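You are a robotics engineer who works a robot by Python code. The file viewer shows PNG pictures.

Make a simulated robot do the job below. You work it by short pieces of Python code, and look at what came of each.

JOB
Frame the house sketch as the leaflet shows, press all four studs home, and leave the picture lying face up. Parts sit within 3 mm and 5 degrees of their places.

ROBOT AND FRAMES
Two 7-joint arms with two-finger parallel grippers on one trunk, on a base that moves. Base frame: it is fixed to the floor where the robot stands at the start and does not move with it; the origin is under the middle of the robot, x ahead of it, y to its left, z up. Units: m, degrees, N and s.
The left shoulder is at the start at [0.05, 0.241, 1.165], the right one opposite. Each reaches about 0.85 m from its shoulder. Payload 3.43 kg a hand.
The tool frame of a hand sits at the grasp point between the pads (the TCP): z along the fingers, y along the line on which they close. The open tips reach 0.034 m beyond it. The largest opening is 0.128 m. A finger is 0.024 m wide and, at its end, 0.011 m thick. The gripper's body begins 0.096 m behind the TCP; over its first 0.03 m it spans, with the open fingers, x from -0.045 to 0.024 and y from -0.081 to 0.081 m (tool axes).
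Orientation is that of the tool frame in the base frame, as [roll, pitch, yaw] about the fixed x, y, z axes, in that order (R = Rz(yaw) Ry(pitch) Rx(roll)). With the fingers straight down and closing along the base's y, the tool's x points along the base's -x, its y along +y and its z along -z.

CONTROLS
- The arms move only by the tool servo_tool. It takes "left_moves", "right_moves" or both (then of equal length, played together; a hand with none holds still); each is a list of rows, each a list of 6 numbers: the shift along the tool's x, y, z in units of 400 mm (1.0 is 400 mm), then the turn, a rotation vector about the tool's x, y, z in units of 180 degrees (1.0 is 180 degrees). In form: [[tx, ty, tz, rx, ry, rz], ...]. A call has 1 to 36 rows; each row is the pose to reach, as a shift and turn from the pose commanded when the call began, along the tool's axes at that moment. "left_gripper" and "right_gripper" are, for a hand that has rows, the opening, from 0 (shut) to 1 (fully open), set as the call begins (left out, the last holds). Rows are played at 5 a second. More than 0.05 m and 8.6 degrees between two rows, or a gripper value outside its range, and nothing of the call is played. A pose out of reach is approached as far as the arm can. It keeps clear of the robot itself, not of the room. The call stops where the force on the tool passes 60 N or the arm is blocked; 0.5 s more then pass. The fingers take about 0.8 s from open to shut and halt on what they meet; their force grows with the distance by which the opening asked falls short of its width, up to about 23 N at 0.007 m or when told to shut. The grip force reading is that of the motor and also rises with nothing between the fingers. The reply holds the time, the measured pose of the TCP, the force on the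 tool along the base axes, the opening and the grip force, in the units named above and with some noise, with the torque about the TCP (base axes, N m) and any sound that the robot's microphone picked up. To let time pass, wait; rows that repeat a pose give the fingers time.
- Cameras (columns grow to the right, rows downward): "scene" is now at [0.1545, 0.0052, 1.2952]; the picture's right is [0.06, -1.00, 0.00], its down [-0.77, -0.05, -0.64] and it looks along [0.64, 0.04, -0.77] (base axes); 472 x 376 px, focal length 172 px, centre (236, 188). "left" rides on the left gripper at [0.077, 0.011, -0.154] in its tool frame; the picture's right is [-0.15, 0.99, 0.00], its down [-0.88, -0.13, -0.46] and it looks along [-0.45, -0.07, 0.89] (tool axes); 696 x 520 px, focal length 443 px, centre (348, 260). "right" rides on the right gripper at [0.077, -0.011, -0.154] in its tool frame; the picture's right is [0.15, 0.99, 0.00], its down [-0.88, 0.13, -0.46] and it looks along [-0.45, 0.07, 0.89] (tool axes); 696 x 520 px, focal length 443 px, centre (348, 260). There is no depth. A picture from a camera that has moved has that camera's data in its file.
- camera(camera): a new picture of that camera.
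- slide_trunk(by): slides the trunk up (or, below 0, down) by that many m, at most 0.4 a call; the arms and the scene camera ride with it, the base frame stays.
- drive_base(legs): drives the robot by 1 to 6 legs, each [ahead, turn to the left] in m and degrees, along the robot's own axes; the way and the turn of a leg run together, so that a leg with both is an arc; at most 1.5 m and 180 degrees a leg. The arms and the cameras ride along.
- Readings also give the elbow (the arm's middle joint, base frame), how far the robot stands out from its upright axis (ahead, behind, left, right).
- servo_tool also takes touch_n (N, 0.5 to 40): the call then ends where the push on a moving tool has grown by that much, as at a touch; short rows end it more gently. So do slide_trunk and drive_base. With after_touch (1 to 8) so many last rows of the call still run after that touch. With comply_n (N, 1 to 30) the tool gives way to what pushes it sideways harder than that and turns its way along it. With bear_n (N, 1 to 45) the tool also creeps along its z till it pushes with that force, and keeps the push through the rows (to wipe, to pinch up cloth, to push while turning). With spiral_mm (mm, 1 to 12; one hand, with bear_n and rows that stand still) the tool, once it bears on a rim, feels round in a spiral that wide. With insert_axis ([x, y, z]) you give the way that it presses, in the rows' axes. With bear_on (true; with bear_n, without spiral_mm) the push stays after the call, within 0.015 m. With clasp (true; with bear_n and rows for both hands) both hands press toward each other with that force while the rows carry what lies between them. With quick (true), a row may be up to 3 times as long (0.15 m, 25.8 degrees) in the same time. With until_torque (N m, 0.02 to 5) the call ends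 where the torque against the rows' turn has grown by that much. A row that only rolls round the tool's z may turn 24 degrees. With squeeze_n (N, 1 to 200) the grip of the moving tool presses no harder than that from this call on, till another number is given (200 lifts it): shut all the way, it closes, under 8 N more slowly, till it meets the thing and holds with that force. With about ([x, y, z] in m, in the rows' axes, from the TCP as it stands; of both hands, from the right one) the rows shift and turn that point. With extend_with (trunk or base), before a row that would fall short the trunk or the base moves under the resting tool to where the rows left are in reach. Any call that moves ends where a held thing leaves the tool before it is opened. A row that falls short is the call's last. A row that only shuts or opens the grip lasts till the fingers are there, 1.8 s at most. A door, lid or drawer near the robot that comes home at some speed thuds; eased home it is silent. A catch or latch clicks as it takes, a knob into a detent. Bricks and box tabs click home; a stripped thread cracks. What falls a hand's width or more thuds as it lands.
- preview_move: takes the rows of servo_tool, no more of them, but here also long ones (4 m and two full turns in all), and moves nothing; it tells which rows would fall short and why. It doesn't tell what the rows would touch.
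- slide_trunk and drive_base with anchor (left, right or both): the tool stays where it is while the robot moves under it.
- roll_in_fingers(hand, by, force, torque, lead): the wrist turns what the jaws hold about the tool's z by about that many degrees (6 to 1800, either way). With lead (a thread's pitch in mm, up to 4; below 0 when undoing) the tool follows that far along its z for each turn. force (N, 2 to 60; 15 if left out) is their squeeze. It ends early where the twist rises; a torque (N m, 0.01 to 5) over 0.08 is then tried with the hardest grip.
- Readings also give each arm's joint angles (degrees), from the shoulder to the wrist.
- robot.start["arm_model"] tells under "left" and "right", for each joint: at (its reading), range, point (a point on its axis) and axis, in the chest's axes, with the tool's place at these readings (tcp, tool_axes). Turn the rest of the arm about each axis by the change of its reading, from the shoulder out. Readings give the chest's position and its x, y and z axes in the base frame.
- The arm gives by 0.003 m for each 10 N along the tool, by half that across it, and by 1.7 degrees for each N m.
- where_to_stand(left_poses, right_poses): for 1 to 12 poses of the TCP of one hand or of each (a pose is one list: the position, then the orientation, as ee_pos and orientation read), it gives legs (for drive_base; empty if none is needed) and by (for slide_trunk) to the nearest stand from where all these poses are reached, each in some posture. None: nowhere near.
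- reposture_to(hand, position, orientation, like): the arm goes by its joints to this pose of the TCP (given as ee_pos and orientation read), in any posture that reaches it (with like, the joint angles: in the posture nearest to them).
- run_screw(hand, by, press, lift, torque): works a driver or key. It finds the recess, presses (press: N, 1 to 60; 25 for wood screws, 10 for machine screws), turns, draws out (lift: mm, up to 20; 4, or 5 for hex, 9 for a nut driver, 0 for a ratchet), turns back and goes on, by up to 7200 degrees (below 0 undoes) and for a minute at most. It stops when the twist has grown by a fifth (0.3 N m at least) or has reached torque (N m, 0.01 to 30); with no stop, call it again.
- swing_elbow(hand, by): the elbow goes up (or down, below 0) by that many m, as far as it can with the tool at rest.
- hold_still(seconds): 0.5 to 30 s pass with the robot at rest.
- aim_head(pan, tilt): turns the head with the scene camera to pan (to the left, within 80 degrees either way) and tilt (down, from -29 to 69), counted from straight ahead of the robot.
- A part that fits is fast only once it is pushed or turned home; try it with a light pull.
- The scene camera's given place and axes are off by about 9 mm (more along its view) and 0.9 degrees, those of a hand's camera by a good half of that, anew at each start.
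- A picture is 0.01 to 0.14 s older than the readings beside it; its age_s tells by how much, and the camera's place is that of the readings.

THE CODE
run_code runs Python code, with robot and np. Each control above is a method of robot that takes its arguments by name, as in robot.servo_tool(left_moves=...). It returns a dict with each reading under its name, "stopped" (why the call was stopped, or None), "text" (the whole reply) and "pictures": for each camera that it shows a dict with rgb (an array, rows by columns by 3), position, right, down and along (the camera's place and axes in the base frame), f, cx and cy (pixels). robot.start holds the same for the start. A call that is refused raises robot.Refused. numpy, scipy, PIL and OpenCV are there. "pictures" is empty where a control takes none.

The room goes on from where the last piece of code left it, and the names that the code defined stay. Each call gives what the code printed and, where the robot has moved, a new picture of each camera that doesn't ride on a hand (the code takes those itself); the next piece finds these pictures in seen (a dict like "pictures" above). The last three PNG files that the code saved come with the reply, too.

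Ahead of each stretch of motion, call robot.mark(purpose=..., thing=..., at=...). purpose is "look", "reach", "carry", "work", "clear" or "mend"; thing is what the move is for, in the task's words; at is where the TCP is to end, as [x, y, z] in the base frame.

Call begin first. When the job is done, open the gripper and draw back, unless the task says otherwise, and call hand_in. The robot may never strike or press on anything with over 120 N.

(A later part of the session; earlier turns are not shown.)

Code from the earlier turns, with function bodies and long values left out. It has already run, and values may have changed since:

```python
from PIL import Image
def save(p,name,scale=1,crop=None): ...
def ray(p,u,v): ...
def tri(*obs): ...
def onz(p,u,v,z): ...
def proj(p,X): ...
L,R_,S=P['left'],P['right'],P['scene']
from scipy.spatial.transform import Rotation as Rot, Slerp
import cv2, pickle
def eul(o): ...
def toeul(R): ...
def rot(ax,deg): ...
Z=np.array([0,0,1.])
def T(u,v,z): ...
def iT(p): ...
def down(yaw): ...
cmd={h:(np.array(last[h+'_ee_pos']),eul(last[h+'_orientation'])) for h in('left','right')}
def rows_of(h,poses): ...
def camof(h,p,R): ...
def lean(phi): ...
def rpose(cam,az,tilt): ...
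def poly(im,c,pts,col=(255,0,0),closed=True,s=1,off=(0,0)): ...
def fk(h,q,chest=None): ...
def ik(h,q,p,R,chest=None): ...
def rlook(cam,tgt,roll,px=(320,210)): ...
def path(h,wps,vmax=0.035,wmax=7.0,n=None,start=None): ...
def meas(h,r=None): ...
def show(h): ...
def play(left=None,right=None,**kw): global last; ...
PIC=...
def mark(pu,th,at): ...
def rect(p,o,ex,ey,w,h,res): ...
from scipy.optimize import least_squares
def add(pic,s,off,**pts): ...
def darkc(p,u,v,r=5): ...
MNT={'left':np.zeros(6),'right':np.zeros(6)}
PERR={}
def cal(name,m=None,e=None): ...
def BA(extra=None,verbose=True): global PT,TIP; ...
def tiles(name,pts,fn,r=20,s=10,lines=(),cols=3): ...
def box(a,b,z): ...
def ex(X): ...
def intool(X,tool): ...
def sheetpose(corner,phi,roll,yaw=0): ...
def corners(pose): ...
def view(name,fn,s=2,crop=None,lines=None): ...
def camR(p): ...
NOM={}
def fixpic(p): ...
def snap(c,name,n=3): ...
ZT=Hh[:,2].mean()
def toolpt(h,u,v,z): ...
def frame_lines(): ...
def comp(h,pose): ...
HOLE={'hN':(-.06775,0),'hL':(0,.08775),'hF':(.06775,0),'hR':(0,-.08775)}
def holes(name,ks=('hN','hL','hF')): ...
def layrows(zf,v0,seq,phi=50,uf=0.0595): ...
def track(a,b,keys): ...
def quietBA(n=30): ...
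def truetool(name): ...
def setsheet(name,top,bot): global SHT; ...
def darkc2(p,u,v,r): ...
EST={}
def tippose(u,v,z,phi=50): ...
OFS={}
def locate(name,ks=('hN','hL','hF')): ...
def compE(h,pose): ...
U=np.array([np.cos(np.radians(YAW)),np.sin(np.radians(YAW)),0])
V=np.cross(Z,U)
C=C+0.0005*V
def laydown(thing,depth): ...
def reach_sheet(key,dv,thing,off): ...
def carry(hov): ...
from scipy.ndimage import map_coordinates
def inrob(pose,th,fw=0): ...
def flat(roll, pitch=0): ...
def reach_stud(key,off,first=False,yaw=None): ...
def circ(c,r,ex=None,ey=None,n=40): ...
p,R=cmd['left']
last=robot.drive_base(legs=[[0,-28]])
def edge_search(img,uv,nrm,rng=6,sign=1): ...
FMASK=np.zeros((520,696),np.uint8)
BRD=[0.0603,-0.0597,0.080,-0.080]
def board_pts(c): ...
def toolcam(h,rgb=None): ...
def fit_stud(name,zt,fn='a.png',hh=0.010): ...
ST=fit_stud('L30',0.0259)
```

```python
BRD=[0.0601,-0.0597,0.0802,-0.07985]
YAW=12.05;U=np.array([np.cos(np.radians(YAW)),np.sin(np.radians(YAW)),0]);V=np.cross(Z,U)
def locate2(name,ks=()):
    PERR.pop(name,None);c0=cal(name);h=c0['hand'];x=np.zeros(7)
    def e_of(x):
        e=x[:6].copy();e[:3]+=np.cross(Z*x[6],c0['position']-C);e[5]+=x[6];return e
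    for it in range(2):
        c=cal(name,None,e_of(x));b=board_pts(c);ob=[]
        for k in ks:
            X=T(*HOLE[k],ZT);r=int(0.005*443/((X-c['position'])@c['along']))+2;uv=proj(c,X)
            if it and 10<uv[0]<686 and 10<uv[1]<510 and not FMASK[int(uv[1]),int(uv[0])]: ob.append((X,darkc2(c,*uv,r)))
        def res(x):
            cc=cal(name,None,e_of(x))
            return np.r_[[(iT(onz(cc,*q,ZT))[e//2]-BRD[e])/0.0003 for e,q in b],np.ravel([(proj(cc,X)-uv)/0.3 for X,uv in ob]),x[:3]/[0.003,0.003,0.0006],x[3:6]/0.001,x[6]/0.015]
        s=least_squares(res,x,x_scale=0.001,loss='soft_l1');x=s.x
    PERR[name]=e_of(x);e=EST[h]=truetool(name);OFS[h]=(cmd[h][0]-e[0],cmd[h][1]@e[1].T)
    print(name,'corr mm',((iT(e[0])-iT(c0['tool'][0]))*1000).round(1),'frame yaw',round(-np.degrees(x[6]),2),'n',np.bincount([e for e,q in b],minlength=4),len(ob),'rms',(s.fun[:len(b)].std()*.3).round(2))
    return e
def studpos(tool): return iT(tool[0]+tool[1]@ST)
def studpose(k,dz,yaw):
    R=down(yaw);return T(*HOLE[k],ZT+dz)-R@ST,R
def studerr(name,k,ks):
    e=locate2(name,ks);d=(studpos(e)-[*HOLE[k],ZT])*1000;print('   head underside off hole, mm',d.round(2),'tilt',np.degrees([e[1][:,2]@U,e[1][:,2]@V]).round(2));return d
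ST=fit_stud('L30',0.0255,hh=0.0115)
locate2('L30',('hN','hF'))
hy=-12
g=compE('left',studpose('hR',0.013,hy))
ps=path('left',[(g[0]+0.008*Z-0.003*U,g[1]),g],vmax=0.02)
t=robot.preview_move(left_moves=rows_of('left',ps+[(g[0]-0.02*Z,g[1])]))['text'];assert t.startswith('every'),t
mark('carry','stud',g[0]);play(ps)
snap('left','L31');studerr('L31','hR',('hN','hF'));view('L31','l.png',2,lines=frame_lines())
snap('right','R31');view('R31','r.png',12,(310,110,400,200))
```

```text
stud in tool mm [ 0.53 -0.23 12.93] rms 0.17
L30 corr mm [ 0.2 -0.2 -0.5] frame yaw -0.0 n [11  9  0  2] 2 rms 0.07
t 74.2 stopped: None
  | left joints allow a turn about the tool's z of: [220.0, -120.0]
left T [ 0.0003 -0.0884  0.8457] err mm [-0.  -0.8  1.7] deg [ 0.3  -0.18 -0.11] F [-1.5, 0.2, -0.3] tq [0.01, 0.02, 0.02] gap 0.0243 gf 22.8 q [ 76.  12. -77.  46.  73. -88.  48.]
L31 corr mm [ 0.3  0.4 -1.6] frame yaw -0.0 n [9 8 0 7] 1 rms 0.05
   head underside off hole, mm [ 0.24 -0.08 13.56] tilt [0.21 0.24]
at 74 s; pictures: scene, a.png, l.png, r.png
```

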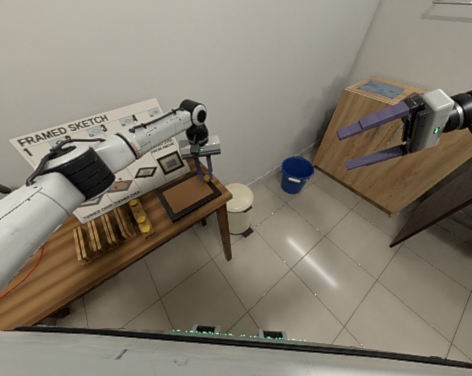

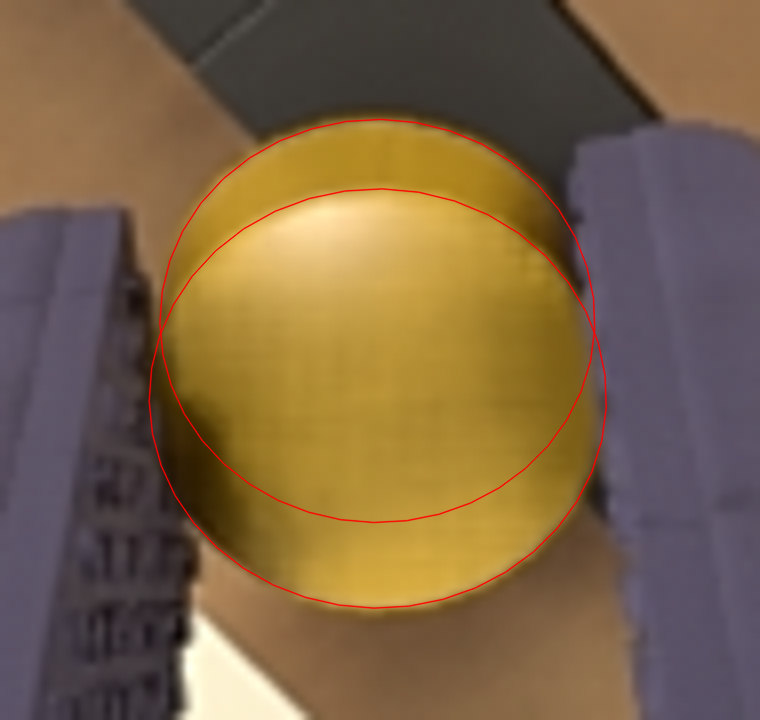

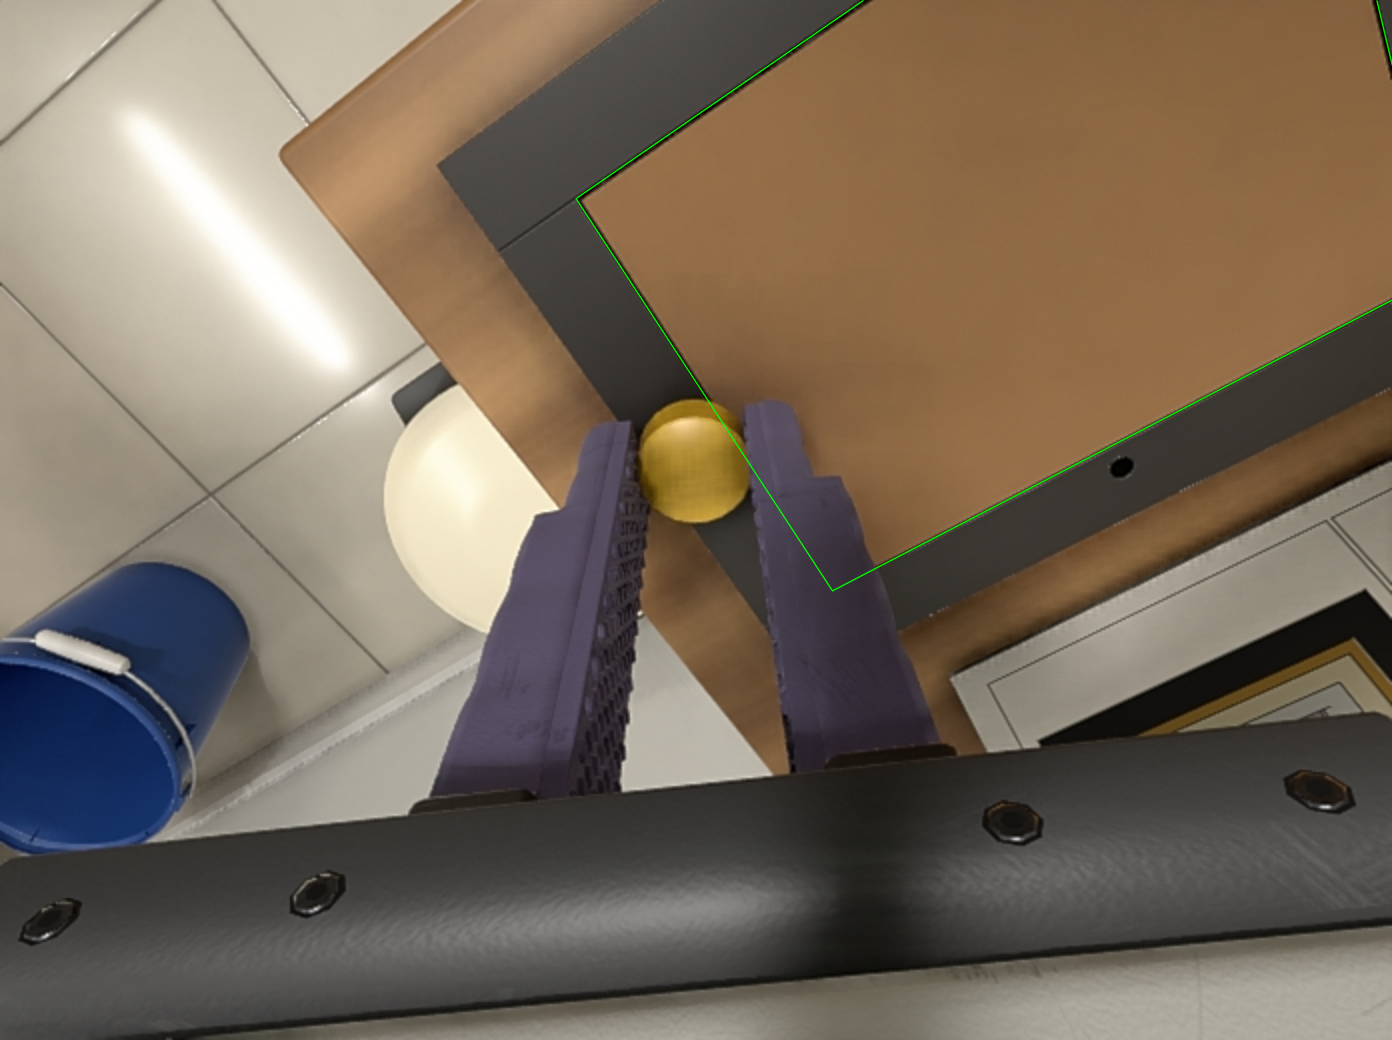

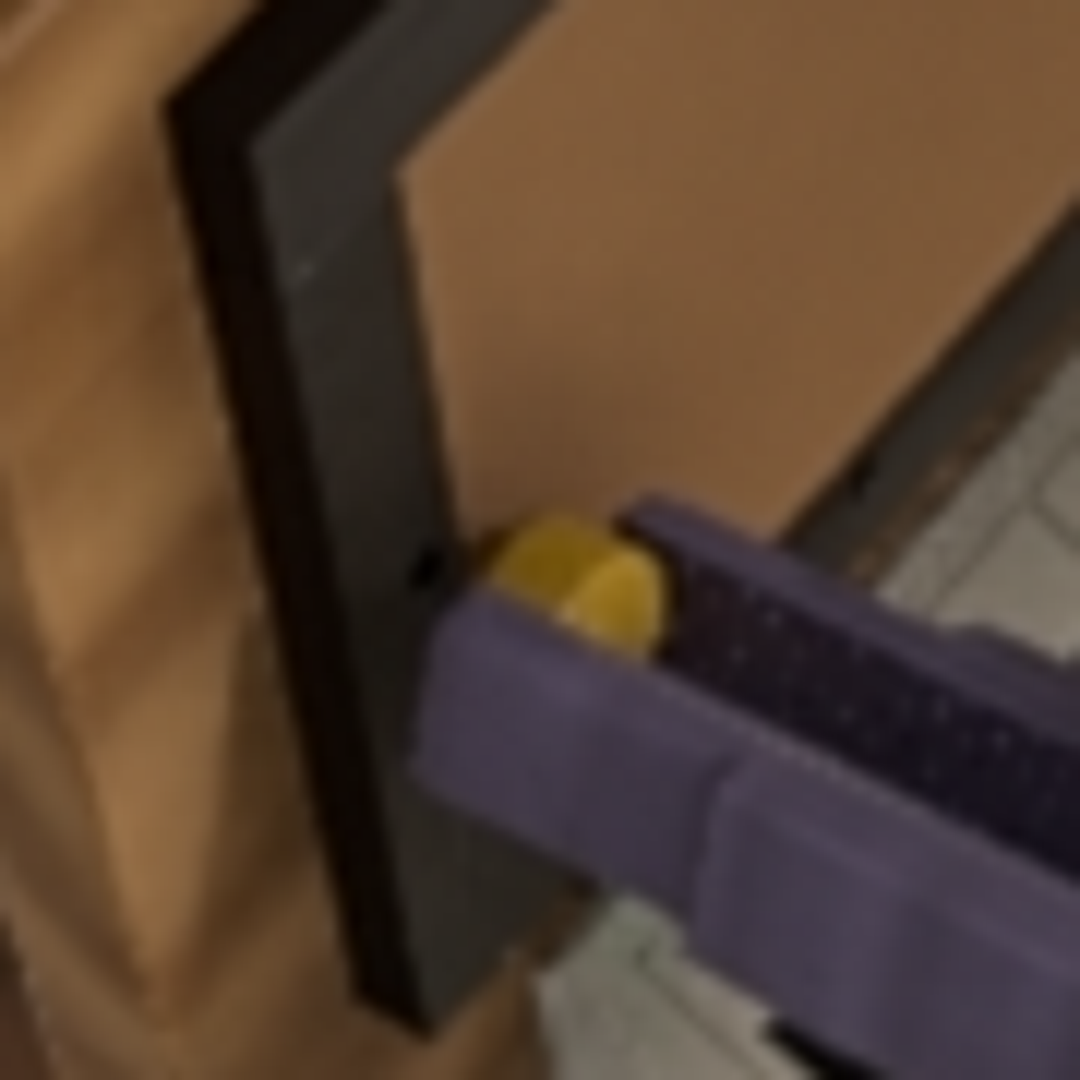

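```python
ts=[compE('left',studpose('hR',dz,hy)) for dz in(0.010,0.008,0.006,0.004,0.002,0.0)]
mark('work','stud',ts[-1][0]);play(ts,touch_n=4)
snap('left','L32');studerr('L32','hR',('hF',));fit_stud('L32',0.0255,hh=0.0115)
snap('right','R32');view('R32','r.png',12,(310,110,400,200))
```

```text
t 75.8 stopped: stopped in row 6 (left hand): the force on the tool changed by as much as was asked; the commanded pose now lies on the row's line, as far along as the tool got
  | left joints allow a turn about the tool's z of: [220.0, -130.0]
  | stopped in row 6 (left hand): the force on the tool changed by as much as was asked; the commanded pose now lies on the row's line, as far along as the tool got
left T [-0.0004 -0.0866  0.8368] err mm [-0.7  0.8  6.4] deg [ 0.13 -0.03 -0.23] F [0.3, -0.2, 0.0] tq [-0.01, 0.04, 0.0] gap 0.0243 gf 23.3 q [ 75.  13. -76.  46.  73. -87.  48.]
L32 corr mm [-0.3 -1.3 -0.7] frame yaw -0.02 n [8 8 0 7] 1 rms 0.06
   head underside off hole, mm [-1.32 -0.15  5.61] tilt [-0.13 -0.12]
stud in tool mm [ 0.48 -0.24 13.03] rms 0.07
at 76 s; pictures: scene, a.png, r.png
```

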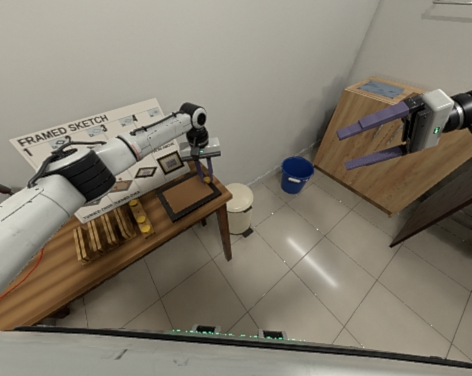

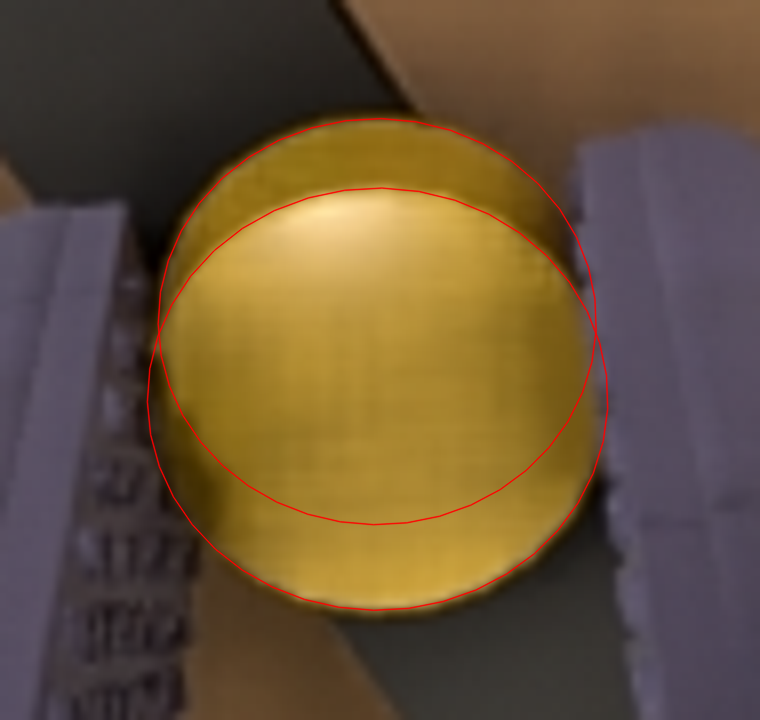

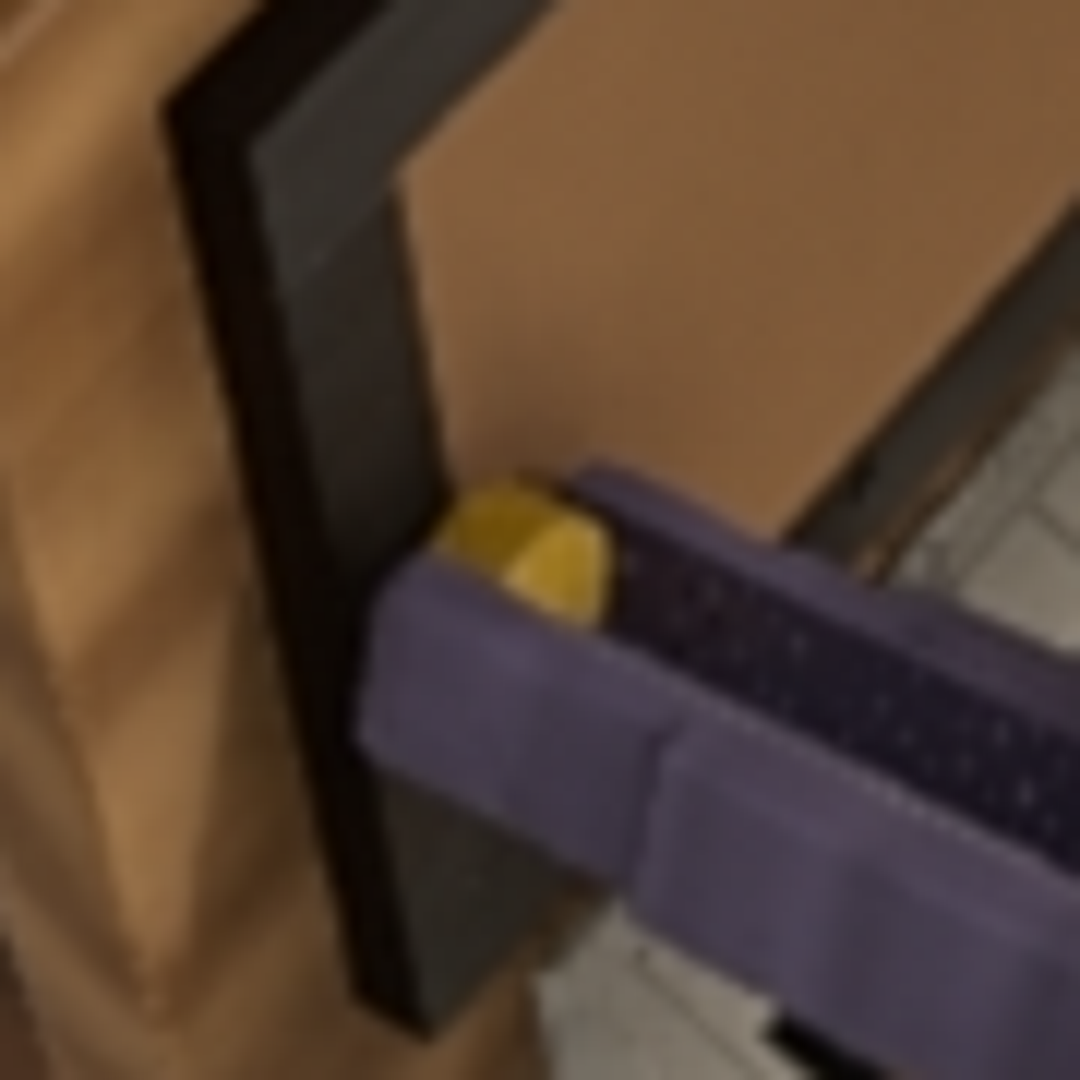

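```python
g=compE('left',studpose('hR',0.0055,hy));play([g])
snap('left','L33');d=studerr('L33','hR',('hF',))
if np.hypot(*d[:2])<1.0:
    mark('work','stud',g[0]-0.0055*Z)
    play([cmd['left']]*3,bear_n=25,spiral_mm=2);print(last['text'])
    snap('left','L34');studerr('L34','hR',('hF',));fit_stud('L34',0.0255,hh=0.0115)
    snap('right','R34');view('R34','r.png',12,(310,110,400,200))
```

```text
t 76.4 stopped: None
  | left joints allow a turn about the tool's z of: [220.0, -130.0]
left T [-0.0005 -0.0866  0.8362] err mm [-1.3 -0.  -0.5] deg [-0.05  0.08  0.49] F [0.0, 0.2, 0.8] tq [-0.01, -0.02, 0.03] gap 0.0243 gf 23.1 q [ 75.  13. -76.  45.  73. -87.  48.]
L33 corr mm [ 1.2 -0.9 -1.1] frame yaw 0.01 n [8 8 0 7] 1 rms 0.04
   head underside off hole, mm [0.04 0.17 4.6 ] tilt [-0.17 -0.13]
t 78.5 stopped: stopped in row 3 (left hand): it sank and bears again, or is held from two sides; the commanded pose is now the measured one
  | left joints allow a turn about the tool's z of: [220.0, -130.0]
  | the left tool went since the first touch: [0.001, -0.0012, -0.001]
  | heard: snap
  | stopped in row 3 (left hand): it sank and bears again, or is held from two sides; the commanded pose is now the measured one
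left T [ 0.0022 -0.0879  0.8307] err mm [ 1.3 -1.4 -6. ] deg [ 0.11 -0.15  0.49] F [0.8, -0.8, 1.7] tq [-0.04, 0.0, 0.0] gap 0.0243 gf 23.0 q [ 75.  12. -76.  44.  72. -86.  47.]
t: 78.5
left_ee_pos: [0.6124, -0.1593, 0.8307]
left_orientation: [179.9, 0.1, 168.5]
left_wrist_force: [0.8, -0.8, 1.7]
left_mean force: [-0.69, 0.96, 6.33]
left_ft_torque: [-0.04, 0.0, 0.0]
left_finger_gap: 0.0243
left_grasp_force: 23.0
left_joint angles: [74.6, 11.6, -76.2, 43.6, 71.9, -86.2, 47.4]
left_elbow: [0.4404, 0.0861, 1.0936]
right_ee_pos: [0.3242, -0.4908, 1.0458]
right_orientation: [124.3, 9.6, 154.9]
right_wrist_force: [0.2, -0.4, 0.6]
right_mean force: [0.13, -0.14, -0.02]
right_ft_torque: [0.0, 0.02, -0.01]
right_finger_gap: 0.1281
right_grasp_force: 0.0
right_joint angles: [63.3, 57.4, -45.3, 73.3, -55.5, 90.2, -172.3]
right_elbow: [-0.044, -0.5371, 1.1007]
left joints allow a turn about the tool's z of: [220.0, -130.0]
the left tool went since the first touch: [0.001, -0.0012, -0.001]
trunk travel left (down, up): [-0.341, 0.06]
robot x, y, heading: [0.0004, 0.0028, -28.2]
stands out: [0.662, 0.28, 0.353, 0.563]
chest position: [-0.0007, 0.0004, 1.1689]
chest axes: [[0.8809, -0.4733, 0.0003], [0.4733, 0.8809, 0.0], [-0.0003, 0.0001, 1.0]]
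head pan, tilt: [3.5, 50.5]
heard: snap
stopped in row 3 (left hand): it sank and bears again, or is held from two sides; the commanded pose is now the measured one
L34 corr mm [-1.3  0.1 -1.5] frame yaw 0.23 n [8 8 0 7] 1 rms 0.04
   head underside off hole, mm [ 0.37 -0.09 -1.35] tilt [0.1  0.03]
stud in tool mm [ 0.34 -0.36 13.  ] rms 0.07
at 79 s; pictures: scene, a.png, r.png
```

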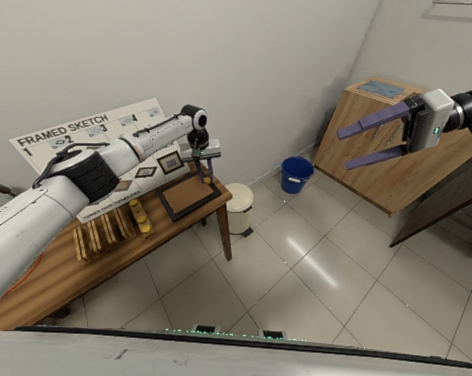

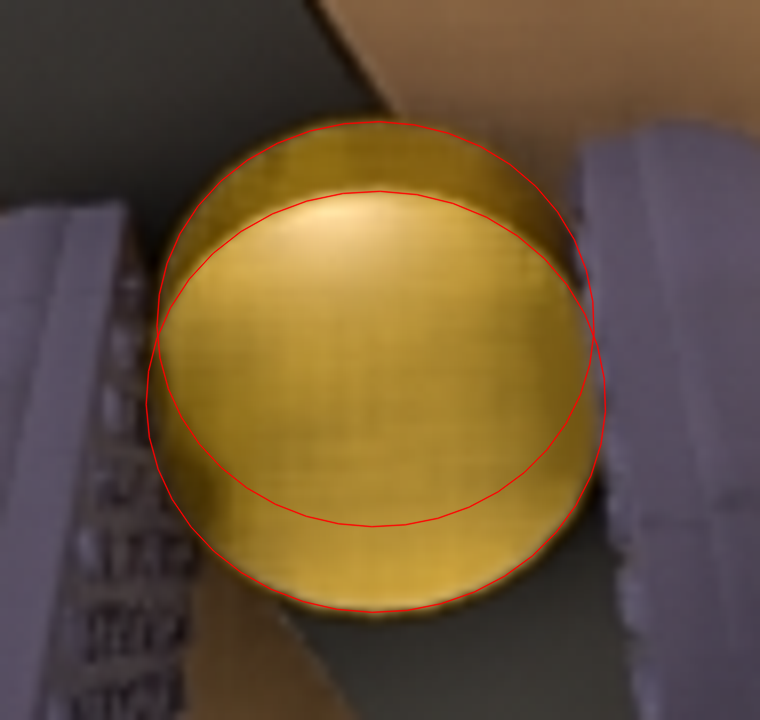

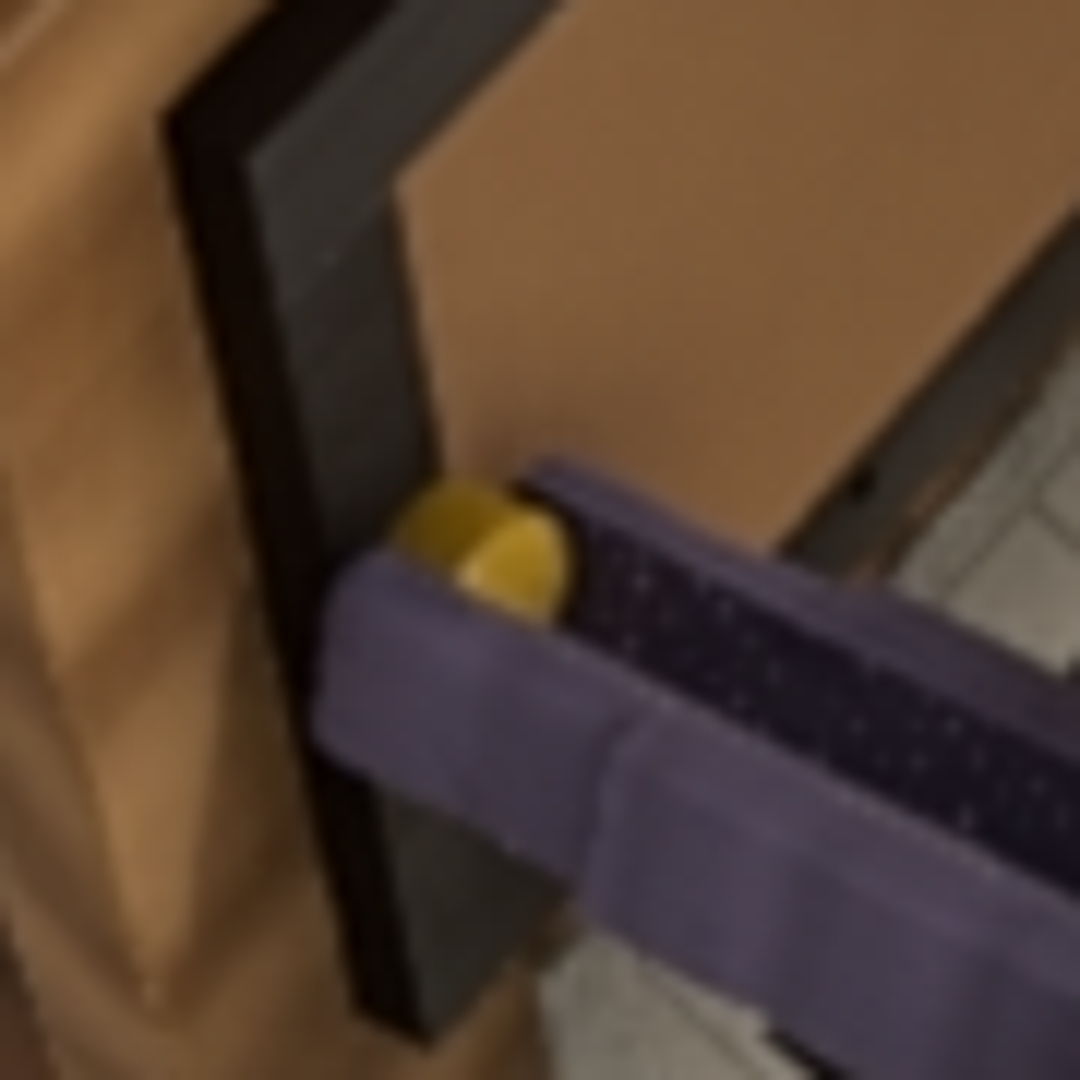

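```python
def pull(k,name,ks):
    p,R=cmd['left'];mark('work','stud',p+0.004*Z)
    play([(p+0.004*Z,R)]*3);print('mean force',last.get('left_mean force'))
    snap('left',name);studerr(name,k,ks);return p,R
p0=pull('hR','L35',('hF',))
snap('right','R35');view('R35','r.png',12,(310,110,400,200))
```

```text
t 79.2 stopped: None
  | left joints allow a turn about the tool's z of: [220.0, -130.0]
left T [ 0.0008 -0.0872  0.8334] err mm [-1.4  0.7 -1.3] deg [-0.29  0.06 -0.2 ] F [-1.0, -0.1, -2.2] tq [-0.18, -0.05, 0.01] gap 0.0243 gf 23.1 q [ 75.  12. -76.  45.  72. -86.  48.]
mean force [0.17, 0.2, -2.67]
L35 corr mm [ 0.1 -0.4 -3.4] frame yaw 0.15 n [7 8 0 7] 1 rms 0.11
   head underside off hole, mm [ 0.27  0.01 -0.52] tilt [-0.06 -0.18]
at 79 s; pictures: scene, r.png
```

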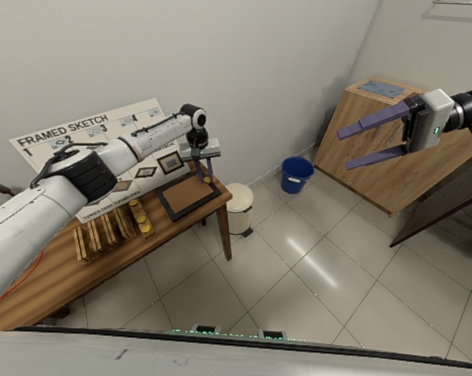

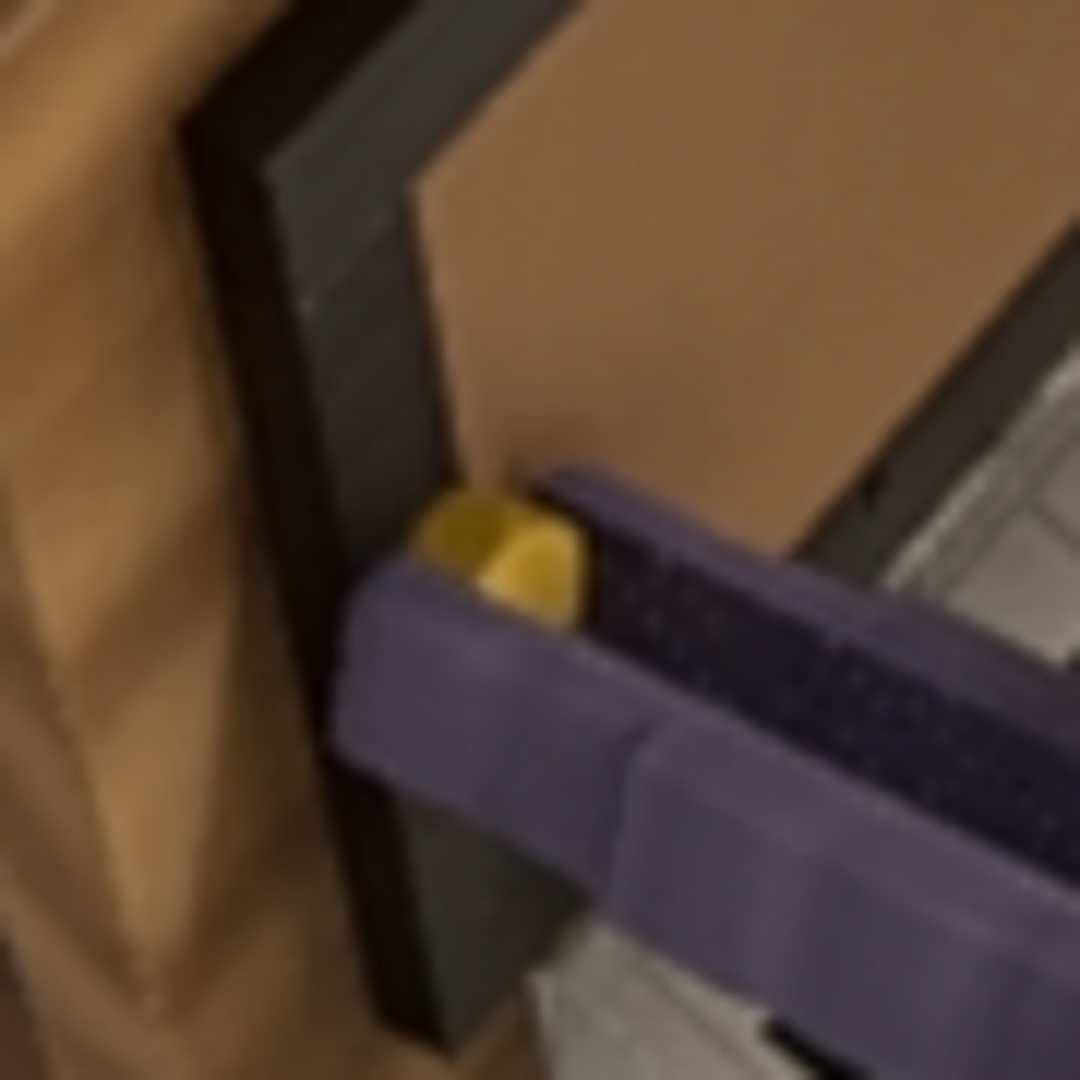

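```python
tr=iT(tri((cal('R30'),961/2,605/2),(S,268.4,90))[0]);br=iT(onz(cal('L31'),952/2,678/2,0.782));print('leaflet top right',tr,'bottom right',br)
gr=iT(tri((cal('L4'),1203/2,103/2),(cal('R1'),696-747/2,520-422/2))[0]);print('leaflet grid cross',gr)
assert gr[0]-(gr[2]-0.925)*0.36>0.145
def release(p0):
    mark('clear','stud',p0[0]);play([p0]);play([p0],left_gripper=0.33)
release(p0)
SY=2
X=reach_stud('s4',(-0.0005,0.0005,-0.0003))
snap('left','L36');locate2('L36',('hL','hF'));PERR.pop('L36');view('L36','l.png',2,lines=[(circ(PT[k],0.013),(255,0,0)) for k in('s2','s4')])
```

```text
leaflet top right [ 0.2602 -0.0583  1.0384] bottom right [ 0.1153 -0.0663  0.782 ]
leaflet grid cross [0.1807 0.0444 0.9072]
t 79.7 stopped: None
  | left joints allow a turn about the tool's z of: [220.0, -130.0]
left T [ 0.0019 -0.0873  0.8292] err mm [-0.3  0.7 -1.5] deg [ 0.06  0.29 -0.1 ] F [1.2, -0.8, -2.0] tq [-0.04, 0.07, -0.06] gap 0.0243 gf 22.8 q [ 75.  12. -76.  43.  72. -86.  47.]
t 80.5 stopped: None
  | left joints allow a turn about the tool's z of: [220.0, -130.0]
left T [ 0.0018 -0.0873  0.8294] err mm [-0.4  0.7 -1.3] deg [ 0.06  0.29 -0.1 ] F [-0.5, -0.2, -0.1] tq [-0.03, 0.04, 0.01] gap 0.0425 gf 0.2 q [ 75.  12. -76.  43.  72. -86.  47.]
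t 83.8 stopped: None
  | left joints allow a turn about the tool's z of: [220.0, -120.0]
left T [0.0684 0.1822 0.829 ] err mm [-1.9 -1.2 -0.9] deg [ 0.2   0.11 -0.  ] F [-0.4, 0.7, 0.4] tq [0.01, 0.0, 0.03] gap 0.0425 gf 0.1 q [ 64.  59. -71.  84.  77. -85.  53.]
want [0.0699 0.1839 0.8296]
L36 corr mm [-0.1 -0.1  0.1] frame yaw 0.11 n [ 8  0 12  0] 2 rms 0.03
at 84 s; pictures: scene, l.png
```

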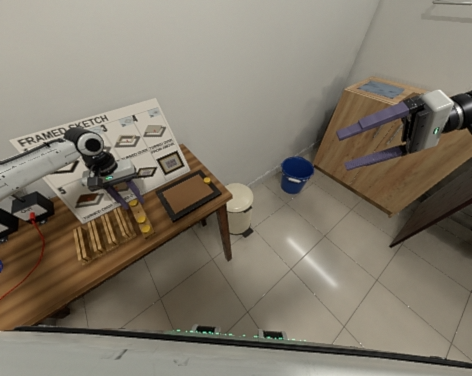

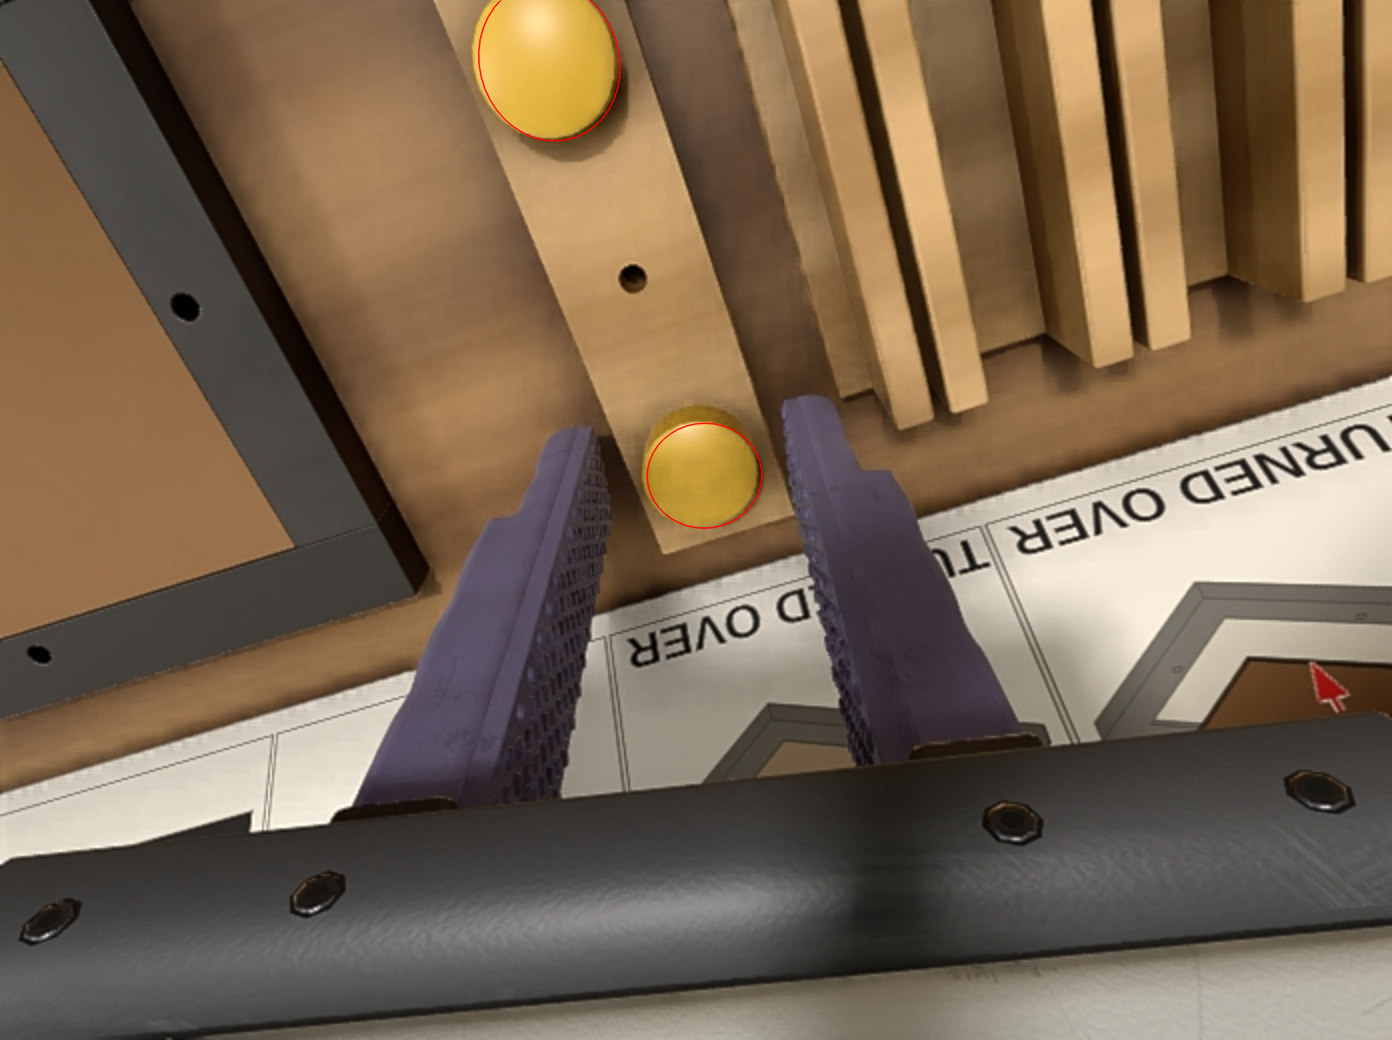

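```python
def take_stud(k,shift,name,ks,yaw):
    global ST,hy
    hy=yaw;p,R=cmd['left'];play([(p+T(*shift)-C,R)],left_gripper=0.0)
    zs=(meas('left')[0][2]+EST['left'][0][2]+shift[2])/2-0.8041-0.0007
    snap('left',name+'g');ST=fit_stud(name+'g',zs,hh=0.0115)
    p,R=cmd['left'];g=compE('left',studpose(k,0.009,hy))
    ps=[(p+0.005*Z,R)]+path('left',[(p+0.016*Z,R),((p+g[0])/2*[1,1,0]+0.866*Z,down((SY+hy)/2)),(g[0]+0.008*Z,g[1])],vmax=0.026,start=(p+0.005*Z,R))+[g]
    t=robot.preview_move(left_moves=rows_of('left',ps+[(g[0]-0.015*Z,g[1])]))['text'];assert t.startswith('every'),t
    mark('carry','stud',g[0]);play(ps)
    snap('left',name);ST=fit_stud(name,zs,hh=0.0115);d=studerr(name,k,ks);view(name,'l.png',2,lines=frame_lines());return d
take_stud('hF',(0.001,0.0012,0),'L37',('hL',),0)
```

```text
t 84.6 stopped: None
  | left joints allow a turn about the tool's z of: [220.0, -120.0]
left T [0.0711 0.1837 0.8299] err mm [-0.3 -1.   0. ] deg [ 0.2   0.11 -0.  ] F [0.7, 0.6, 0.0] tq [0.03, 0.0, 0.02] gap 0.0244 gf 22.9 q [ 64.  59. -71.  84.  77. -85.  53.]
stud in tool mm [-0.04 -0.3  12.77] rms 0.05
t 87.4 stopped: None
  | left joints allow a turn about the tool's z of: [220.0, -120.0]
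left T [0.0676 0.0016 0.8401] err mm [-2.2 -0.   0.6] deg [ 0.21 -0.06 -0.16] F [0.6, -0.2, -0.1] tq [0.01, 0.02, -0.02] gap 0.0244 gf 22.9 q [ 73.  27. -73.  52.  72. -88.  52.]
stud in tool mm [-0.   -0.23 12.91] rms 0.05
L37 corr mm [-1.3 -0.4 -0.9] frame yaw 0.02 n [ 8  0  7 14] 0 rms 0.04
   head underside off hole, mm [-1.34  0.97  9.52] tilt [ 0.2  -0.04]
at 87 s; pictures: scene, a.png, l.png
```

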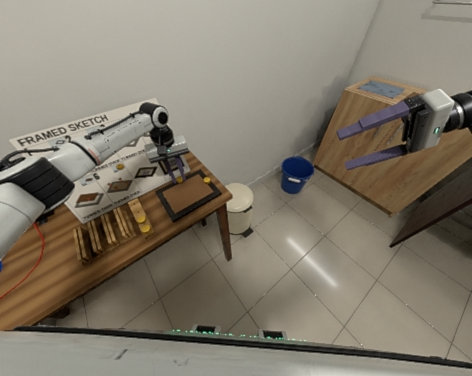

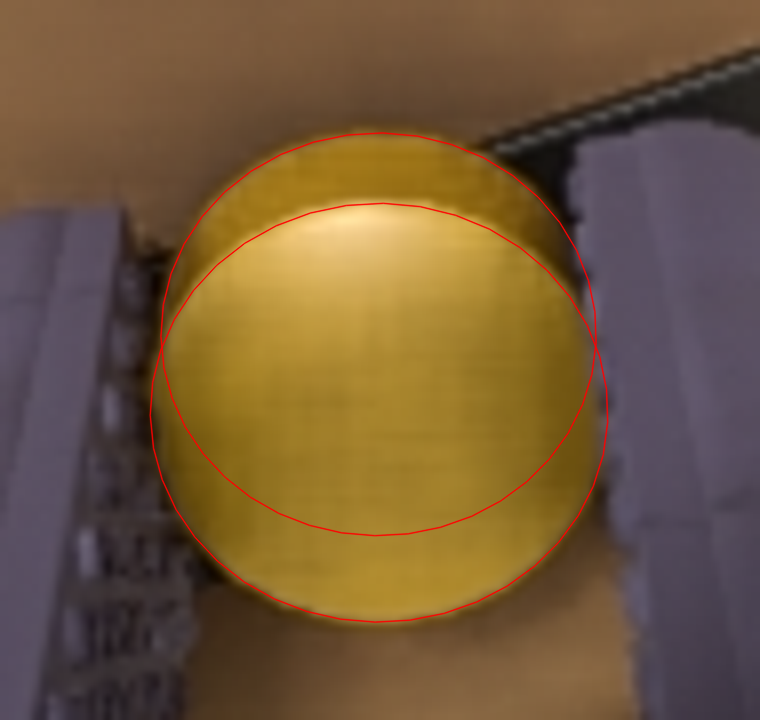

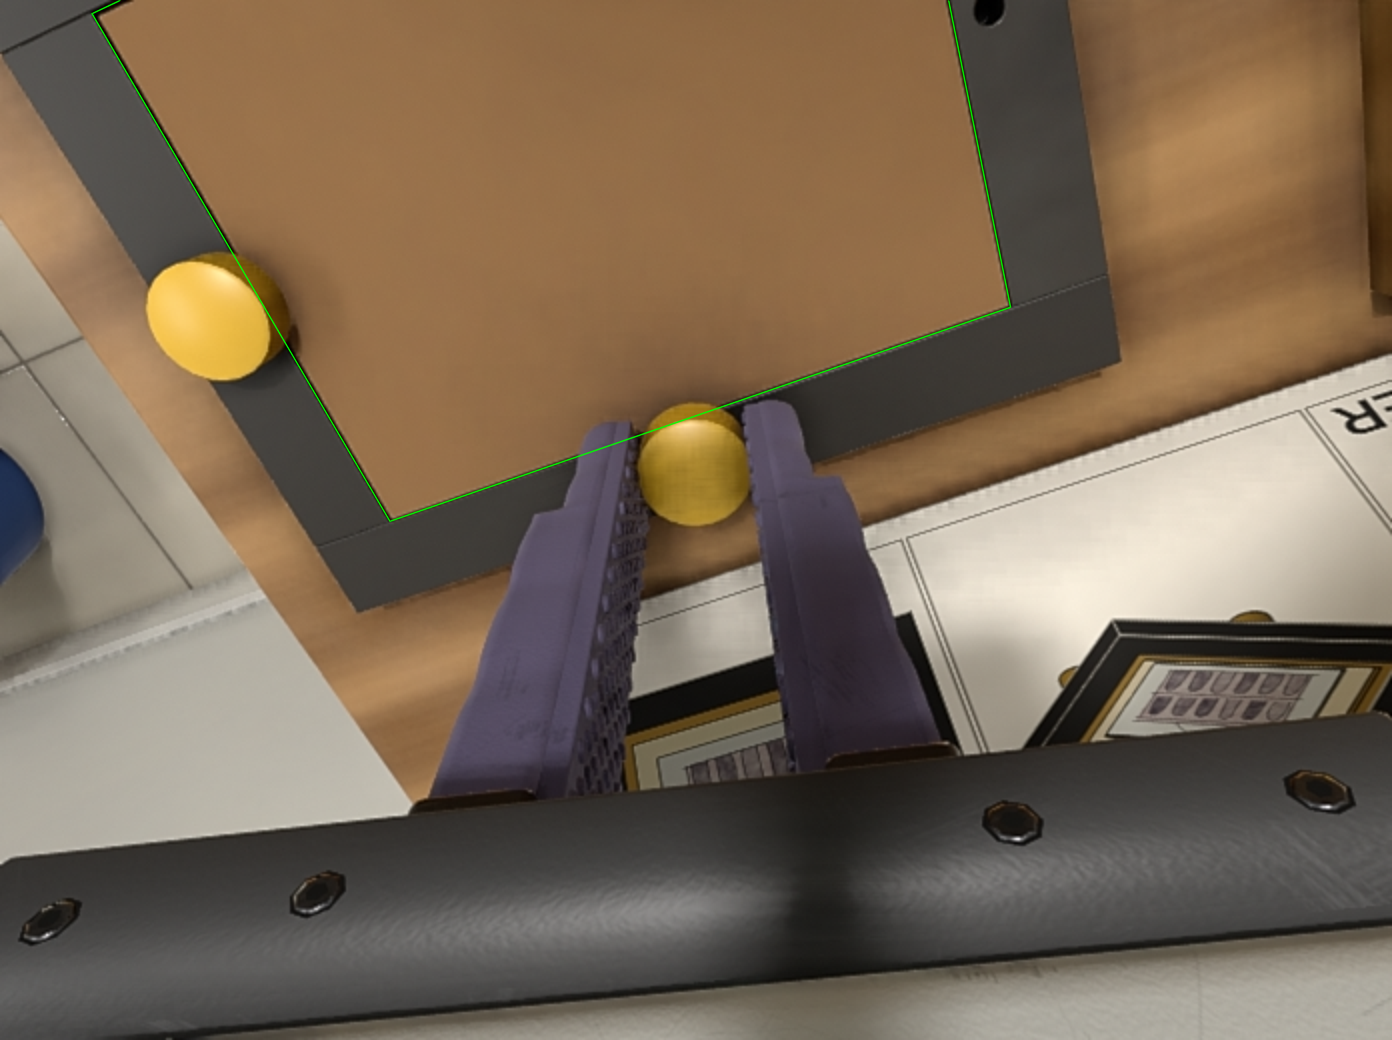

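```python
def press(k,name,ks):
    g=compE('left',studpose(k,0.006,hy));mark('work','stud',g[0]-0.0065*Z);play([g])
    snap('left',name+'a');d=studerr(name+'a',k,ks)
    if np.hypot(*d[:2])>0.9:
        play([compE('left',studpose(k,0.0053,hy))]);snap('left',name+'b');d=studerr(name+'b',k,ks)
    play([cmd['left']]*3,bear_n=25,spiral_mm=2);ok='snap' in last['text']
    snap('left',name);d=studerr(name,k,ks);return ok,d
ok,d=press('hF','L38',())
if ok and d[2]<1: p0=pull('hF','L39',())
view('L38','l.png',2)
```

```text
t 88.1 stopped: None
  | left joints allow a turn about the tool's z of: [220.0, -120.0]
left T [0.0686 0.0004 0.8358] err mm [-2.7 -0.2 -0.2] deg [ 0.12 -0.26 -0.16] F [0.0, -0.6, 0.9] tq [-0.03, -0.02, 0.01] gap 0.0244 gf 22.6 q [ 73.  26. -73.  51.  72. -87.  52.]
L38a corr mm [-0.5 -0.2 -0.1] frame yaw 0.03 n [10  0  7 14] 0 rms 0.03
   head underside off hole, mm [ 0.42 -0.    5.96] tilt [ 0.14 -0.08]
t 90.3 stopped: stopped in row 3 (left hand): it sank and bears again, or is held from two sides; the commanded pose is now the measured one
  | left joints allow a turn about the tool's z of: [220.0, -120.0]
  | the left tool went since the first touch: [0.0011, -0.0007, -0.0009]
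  | heard: snap
  | stopped in row 3 (left hand): it sank and bears again, or is held from two sides; the commanded pose is now the measured one
left T [ 0.0699 -0.0007  0.8292] err mm [-1.4 -1.3 -6.8] deg [0.42 0.24 0.03] F [-0.1, 0.6, 2.4] tq [-0.02, 0.0, -0.02] gap 0.0244 gf 23.0 q [ 73.  25. -73.  49.  72. -87.  50.]
L38 corr mm [-2.   0.7  0.2] frame yaw 0.01 n [ 9  0  7 14] 0 rms 0.01
   head underside off hole, mm [-0.04 -0.01 -0.27] tilt [-0.28  0.25]
t 90.9 stopped: None
  | left joints allow a turn about the tool's z of: [220.0, -120.0]
left T [ 0.0698 -0.0019  0.8328] err mm [-0.1 -1.2 -0.4] deg [ 0.1 -0.1  0.1] F [0.1, 0.2, -2.4] tq [0.01, -0.1, -0.04] gap 0.0244 gf 22.9 q [ 73.  25. -73.  50.  72. -87.  51.]
mean force [-0.7, -0.11, -2.47]
L39 corr mm [-2.2  1.9 -2.7] frame yaw 0.01 n [ 9  0  7 14] 0 rms 0.15
   head underside off hole, mm [-0.25  0.01  0.35] tilt [-0.19  0.35]
at 91 s; pictures: scene, l.png
```

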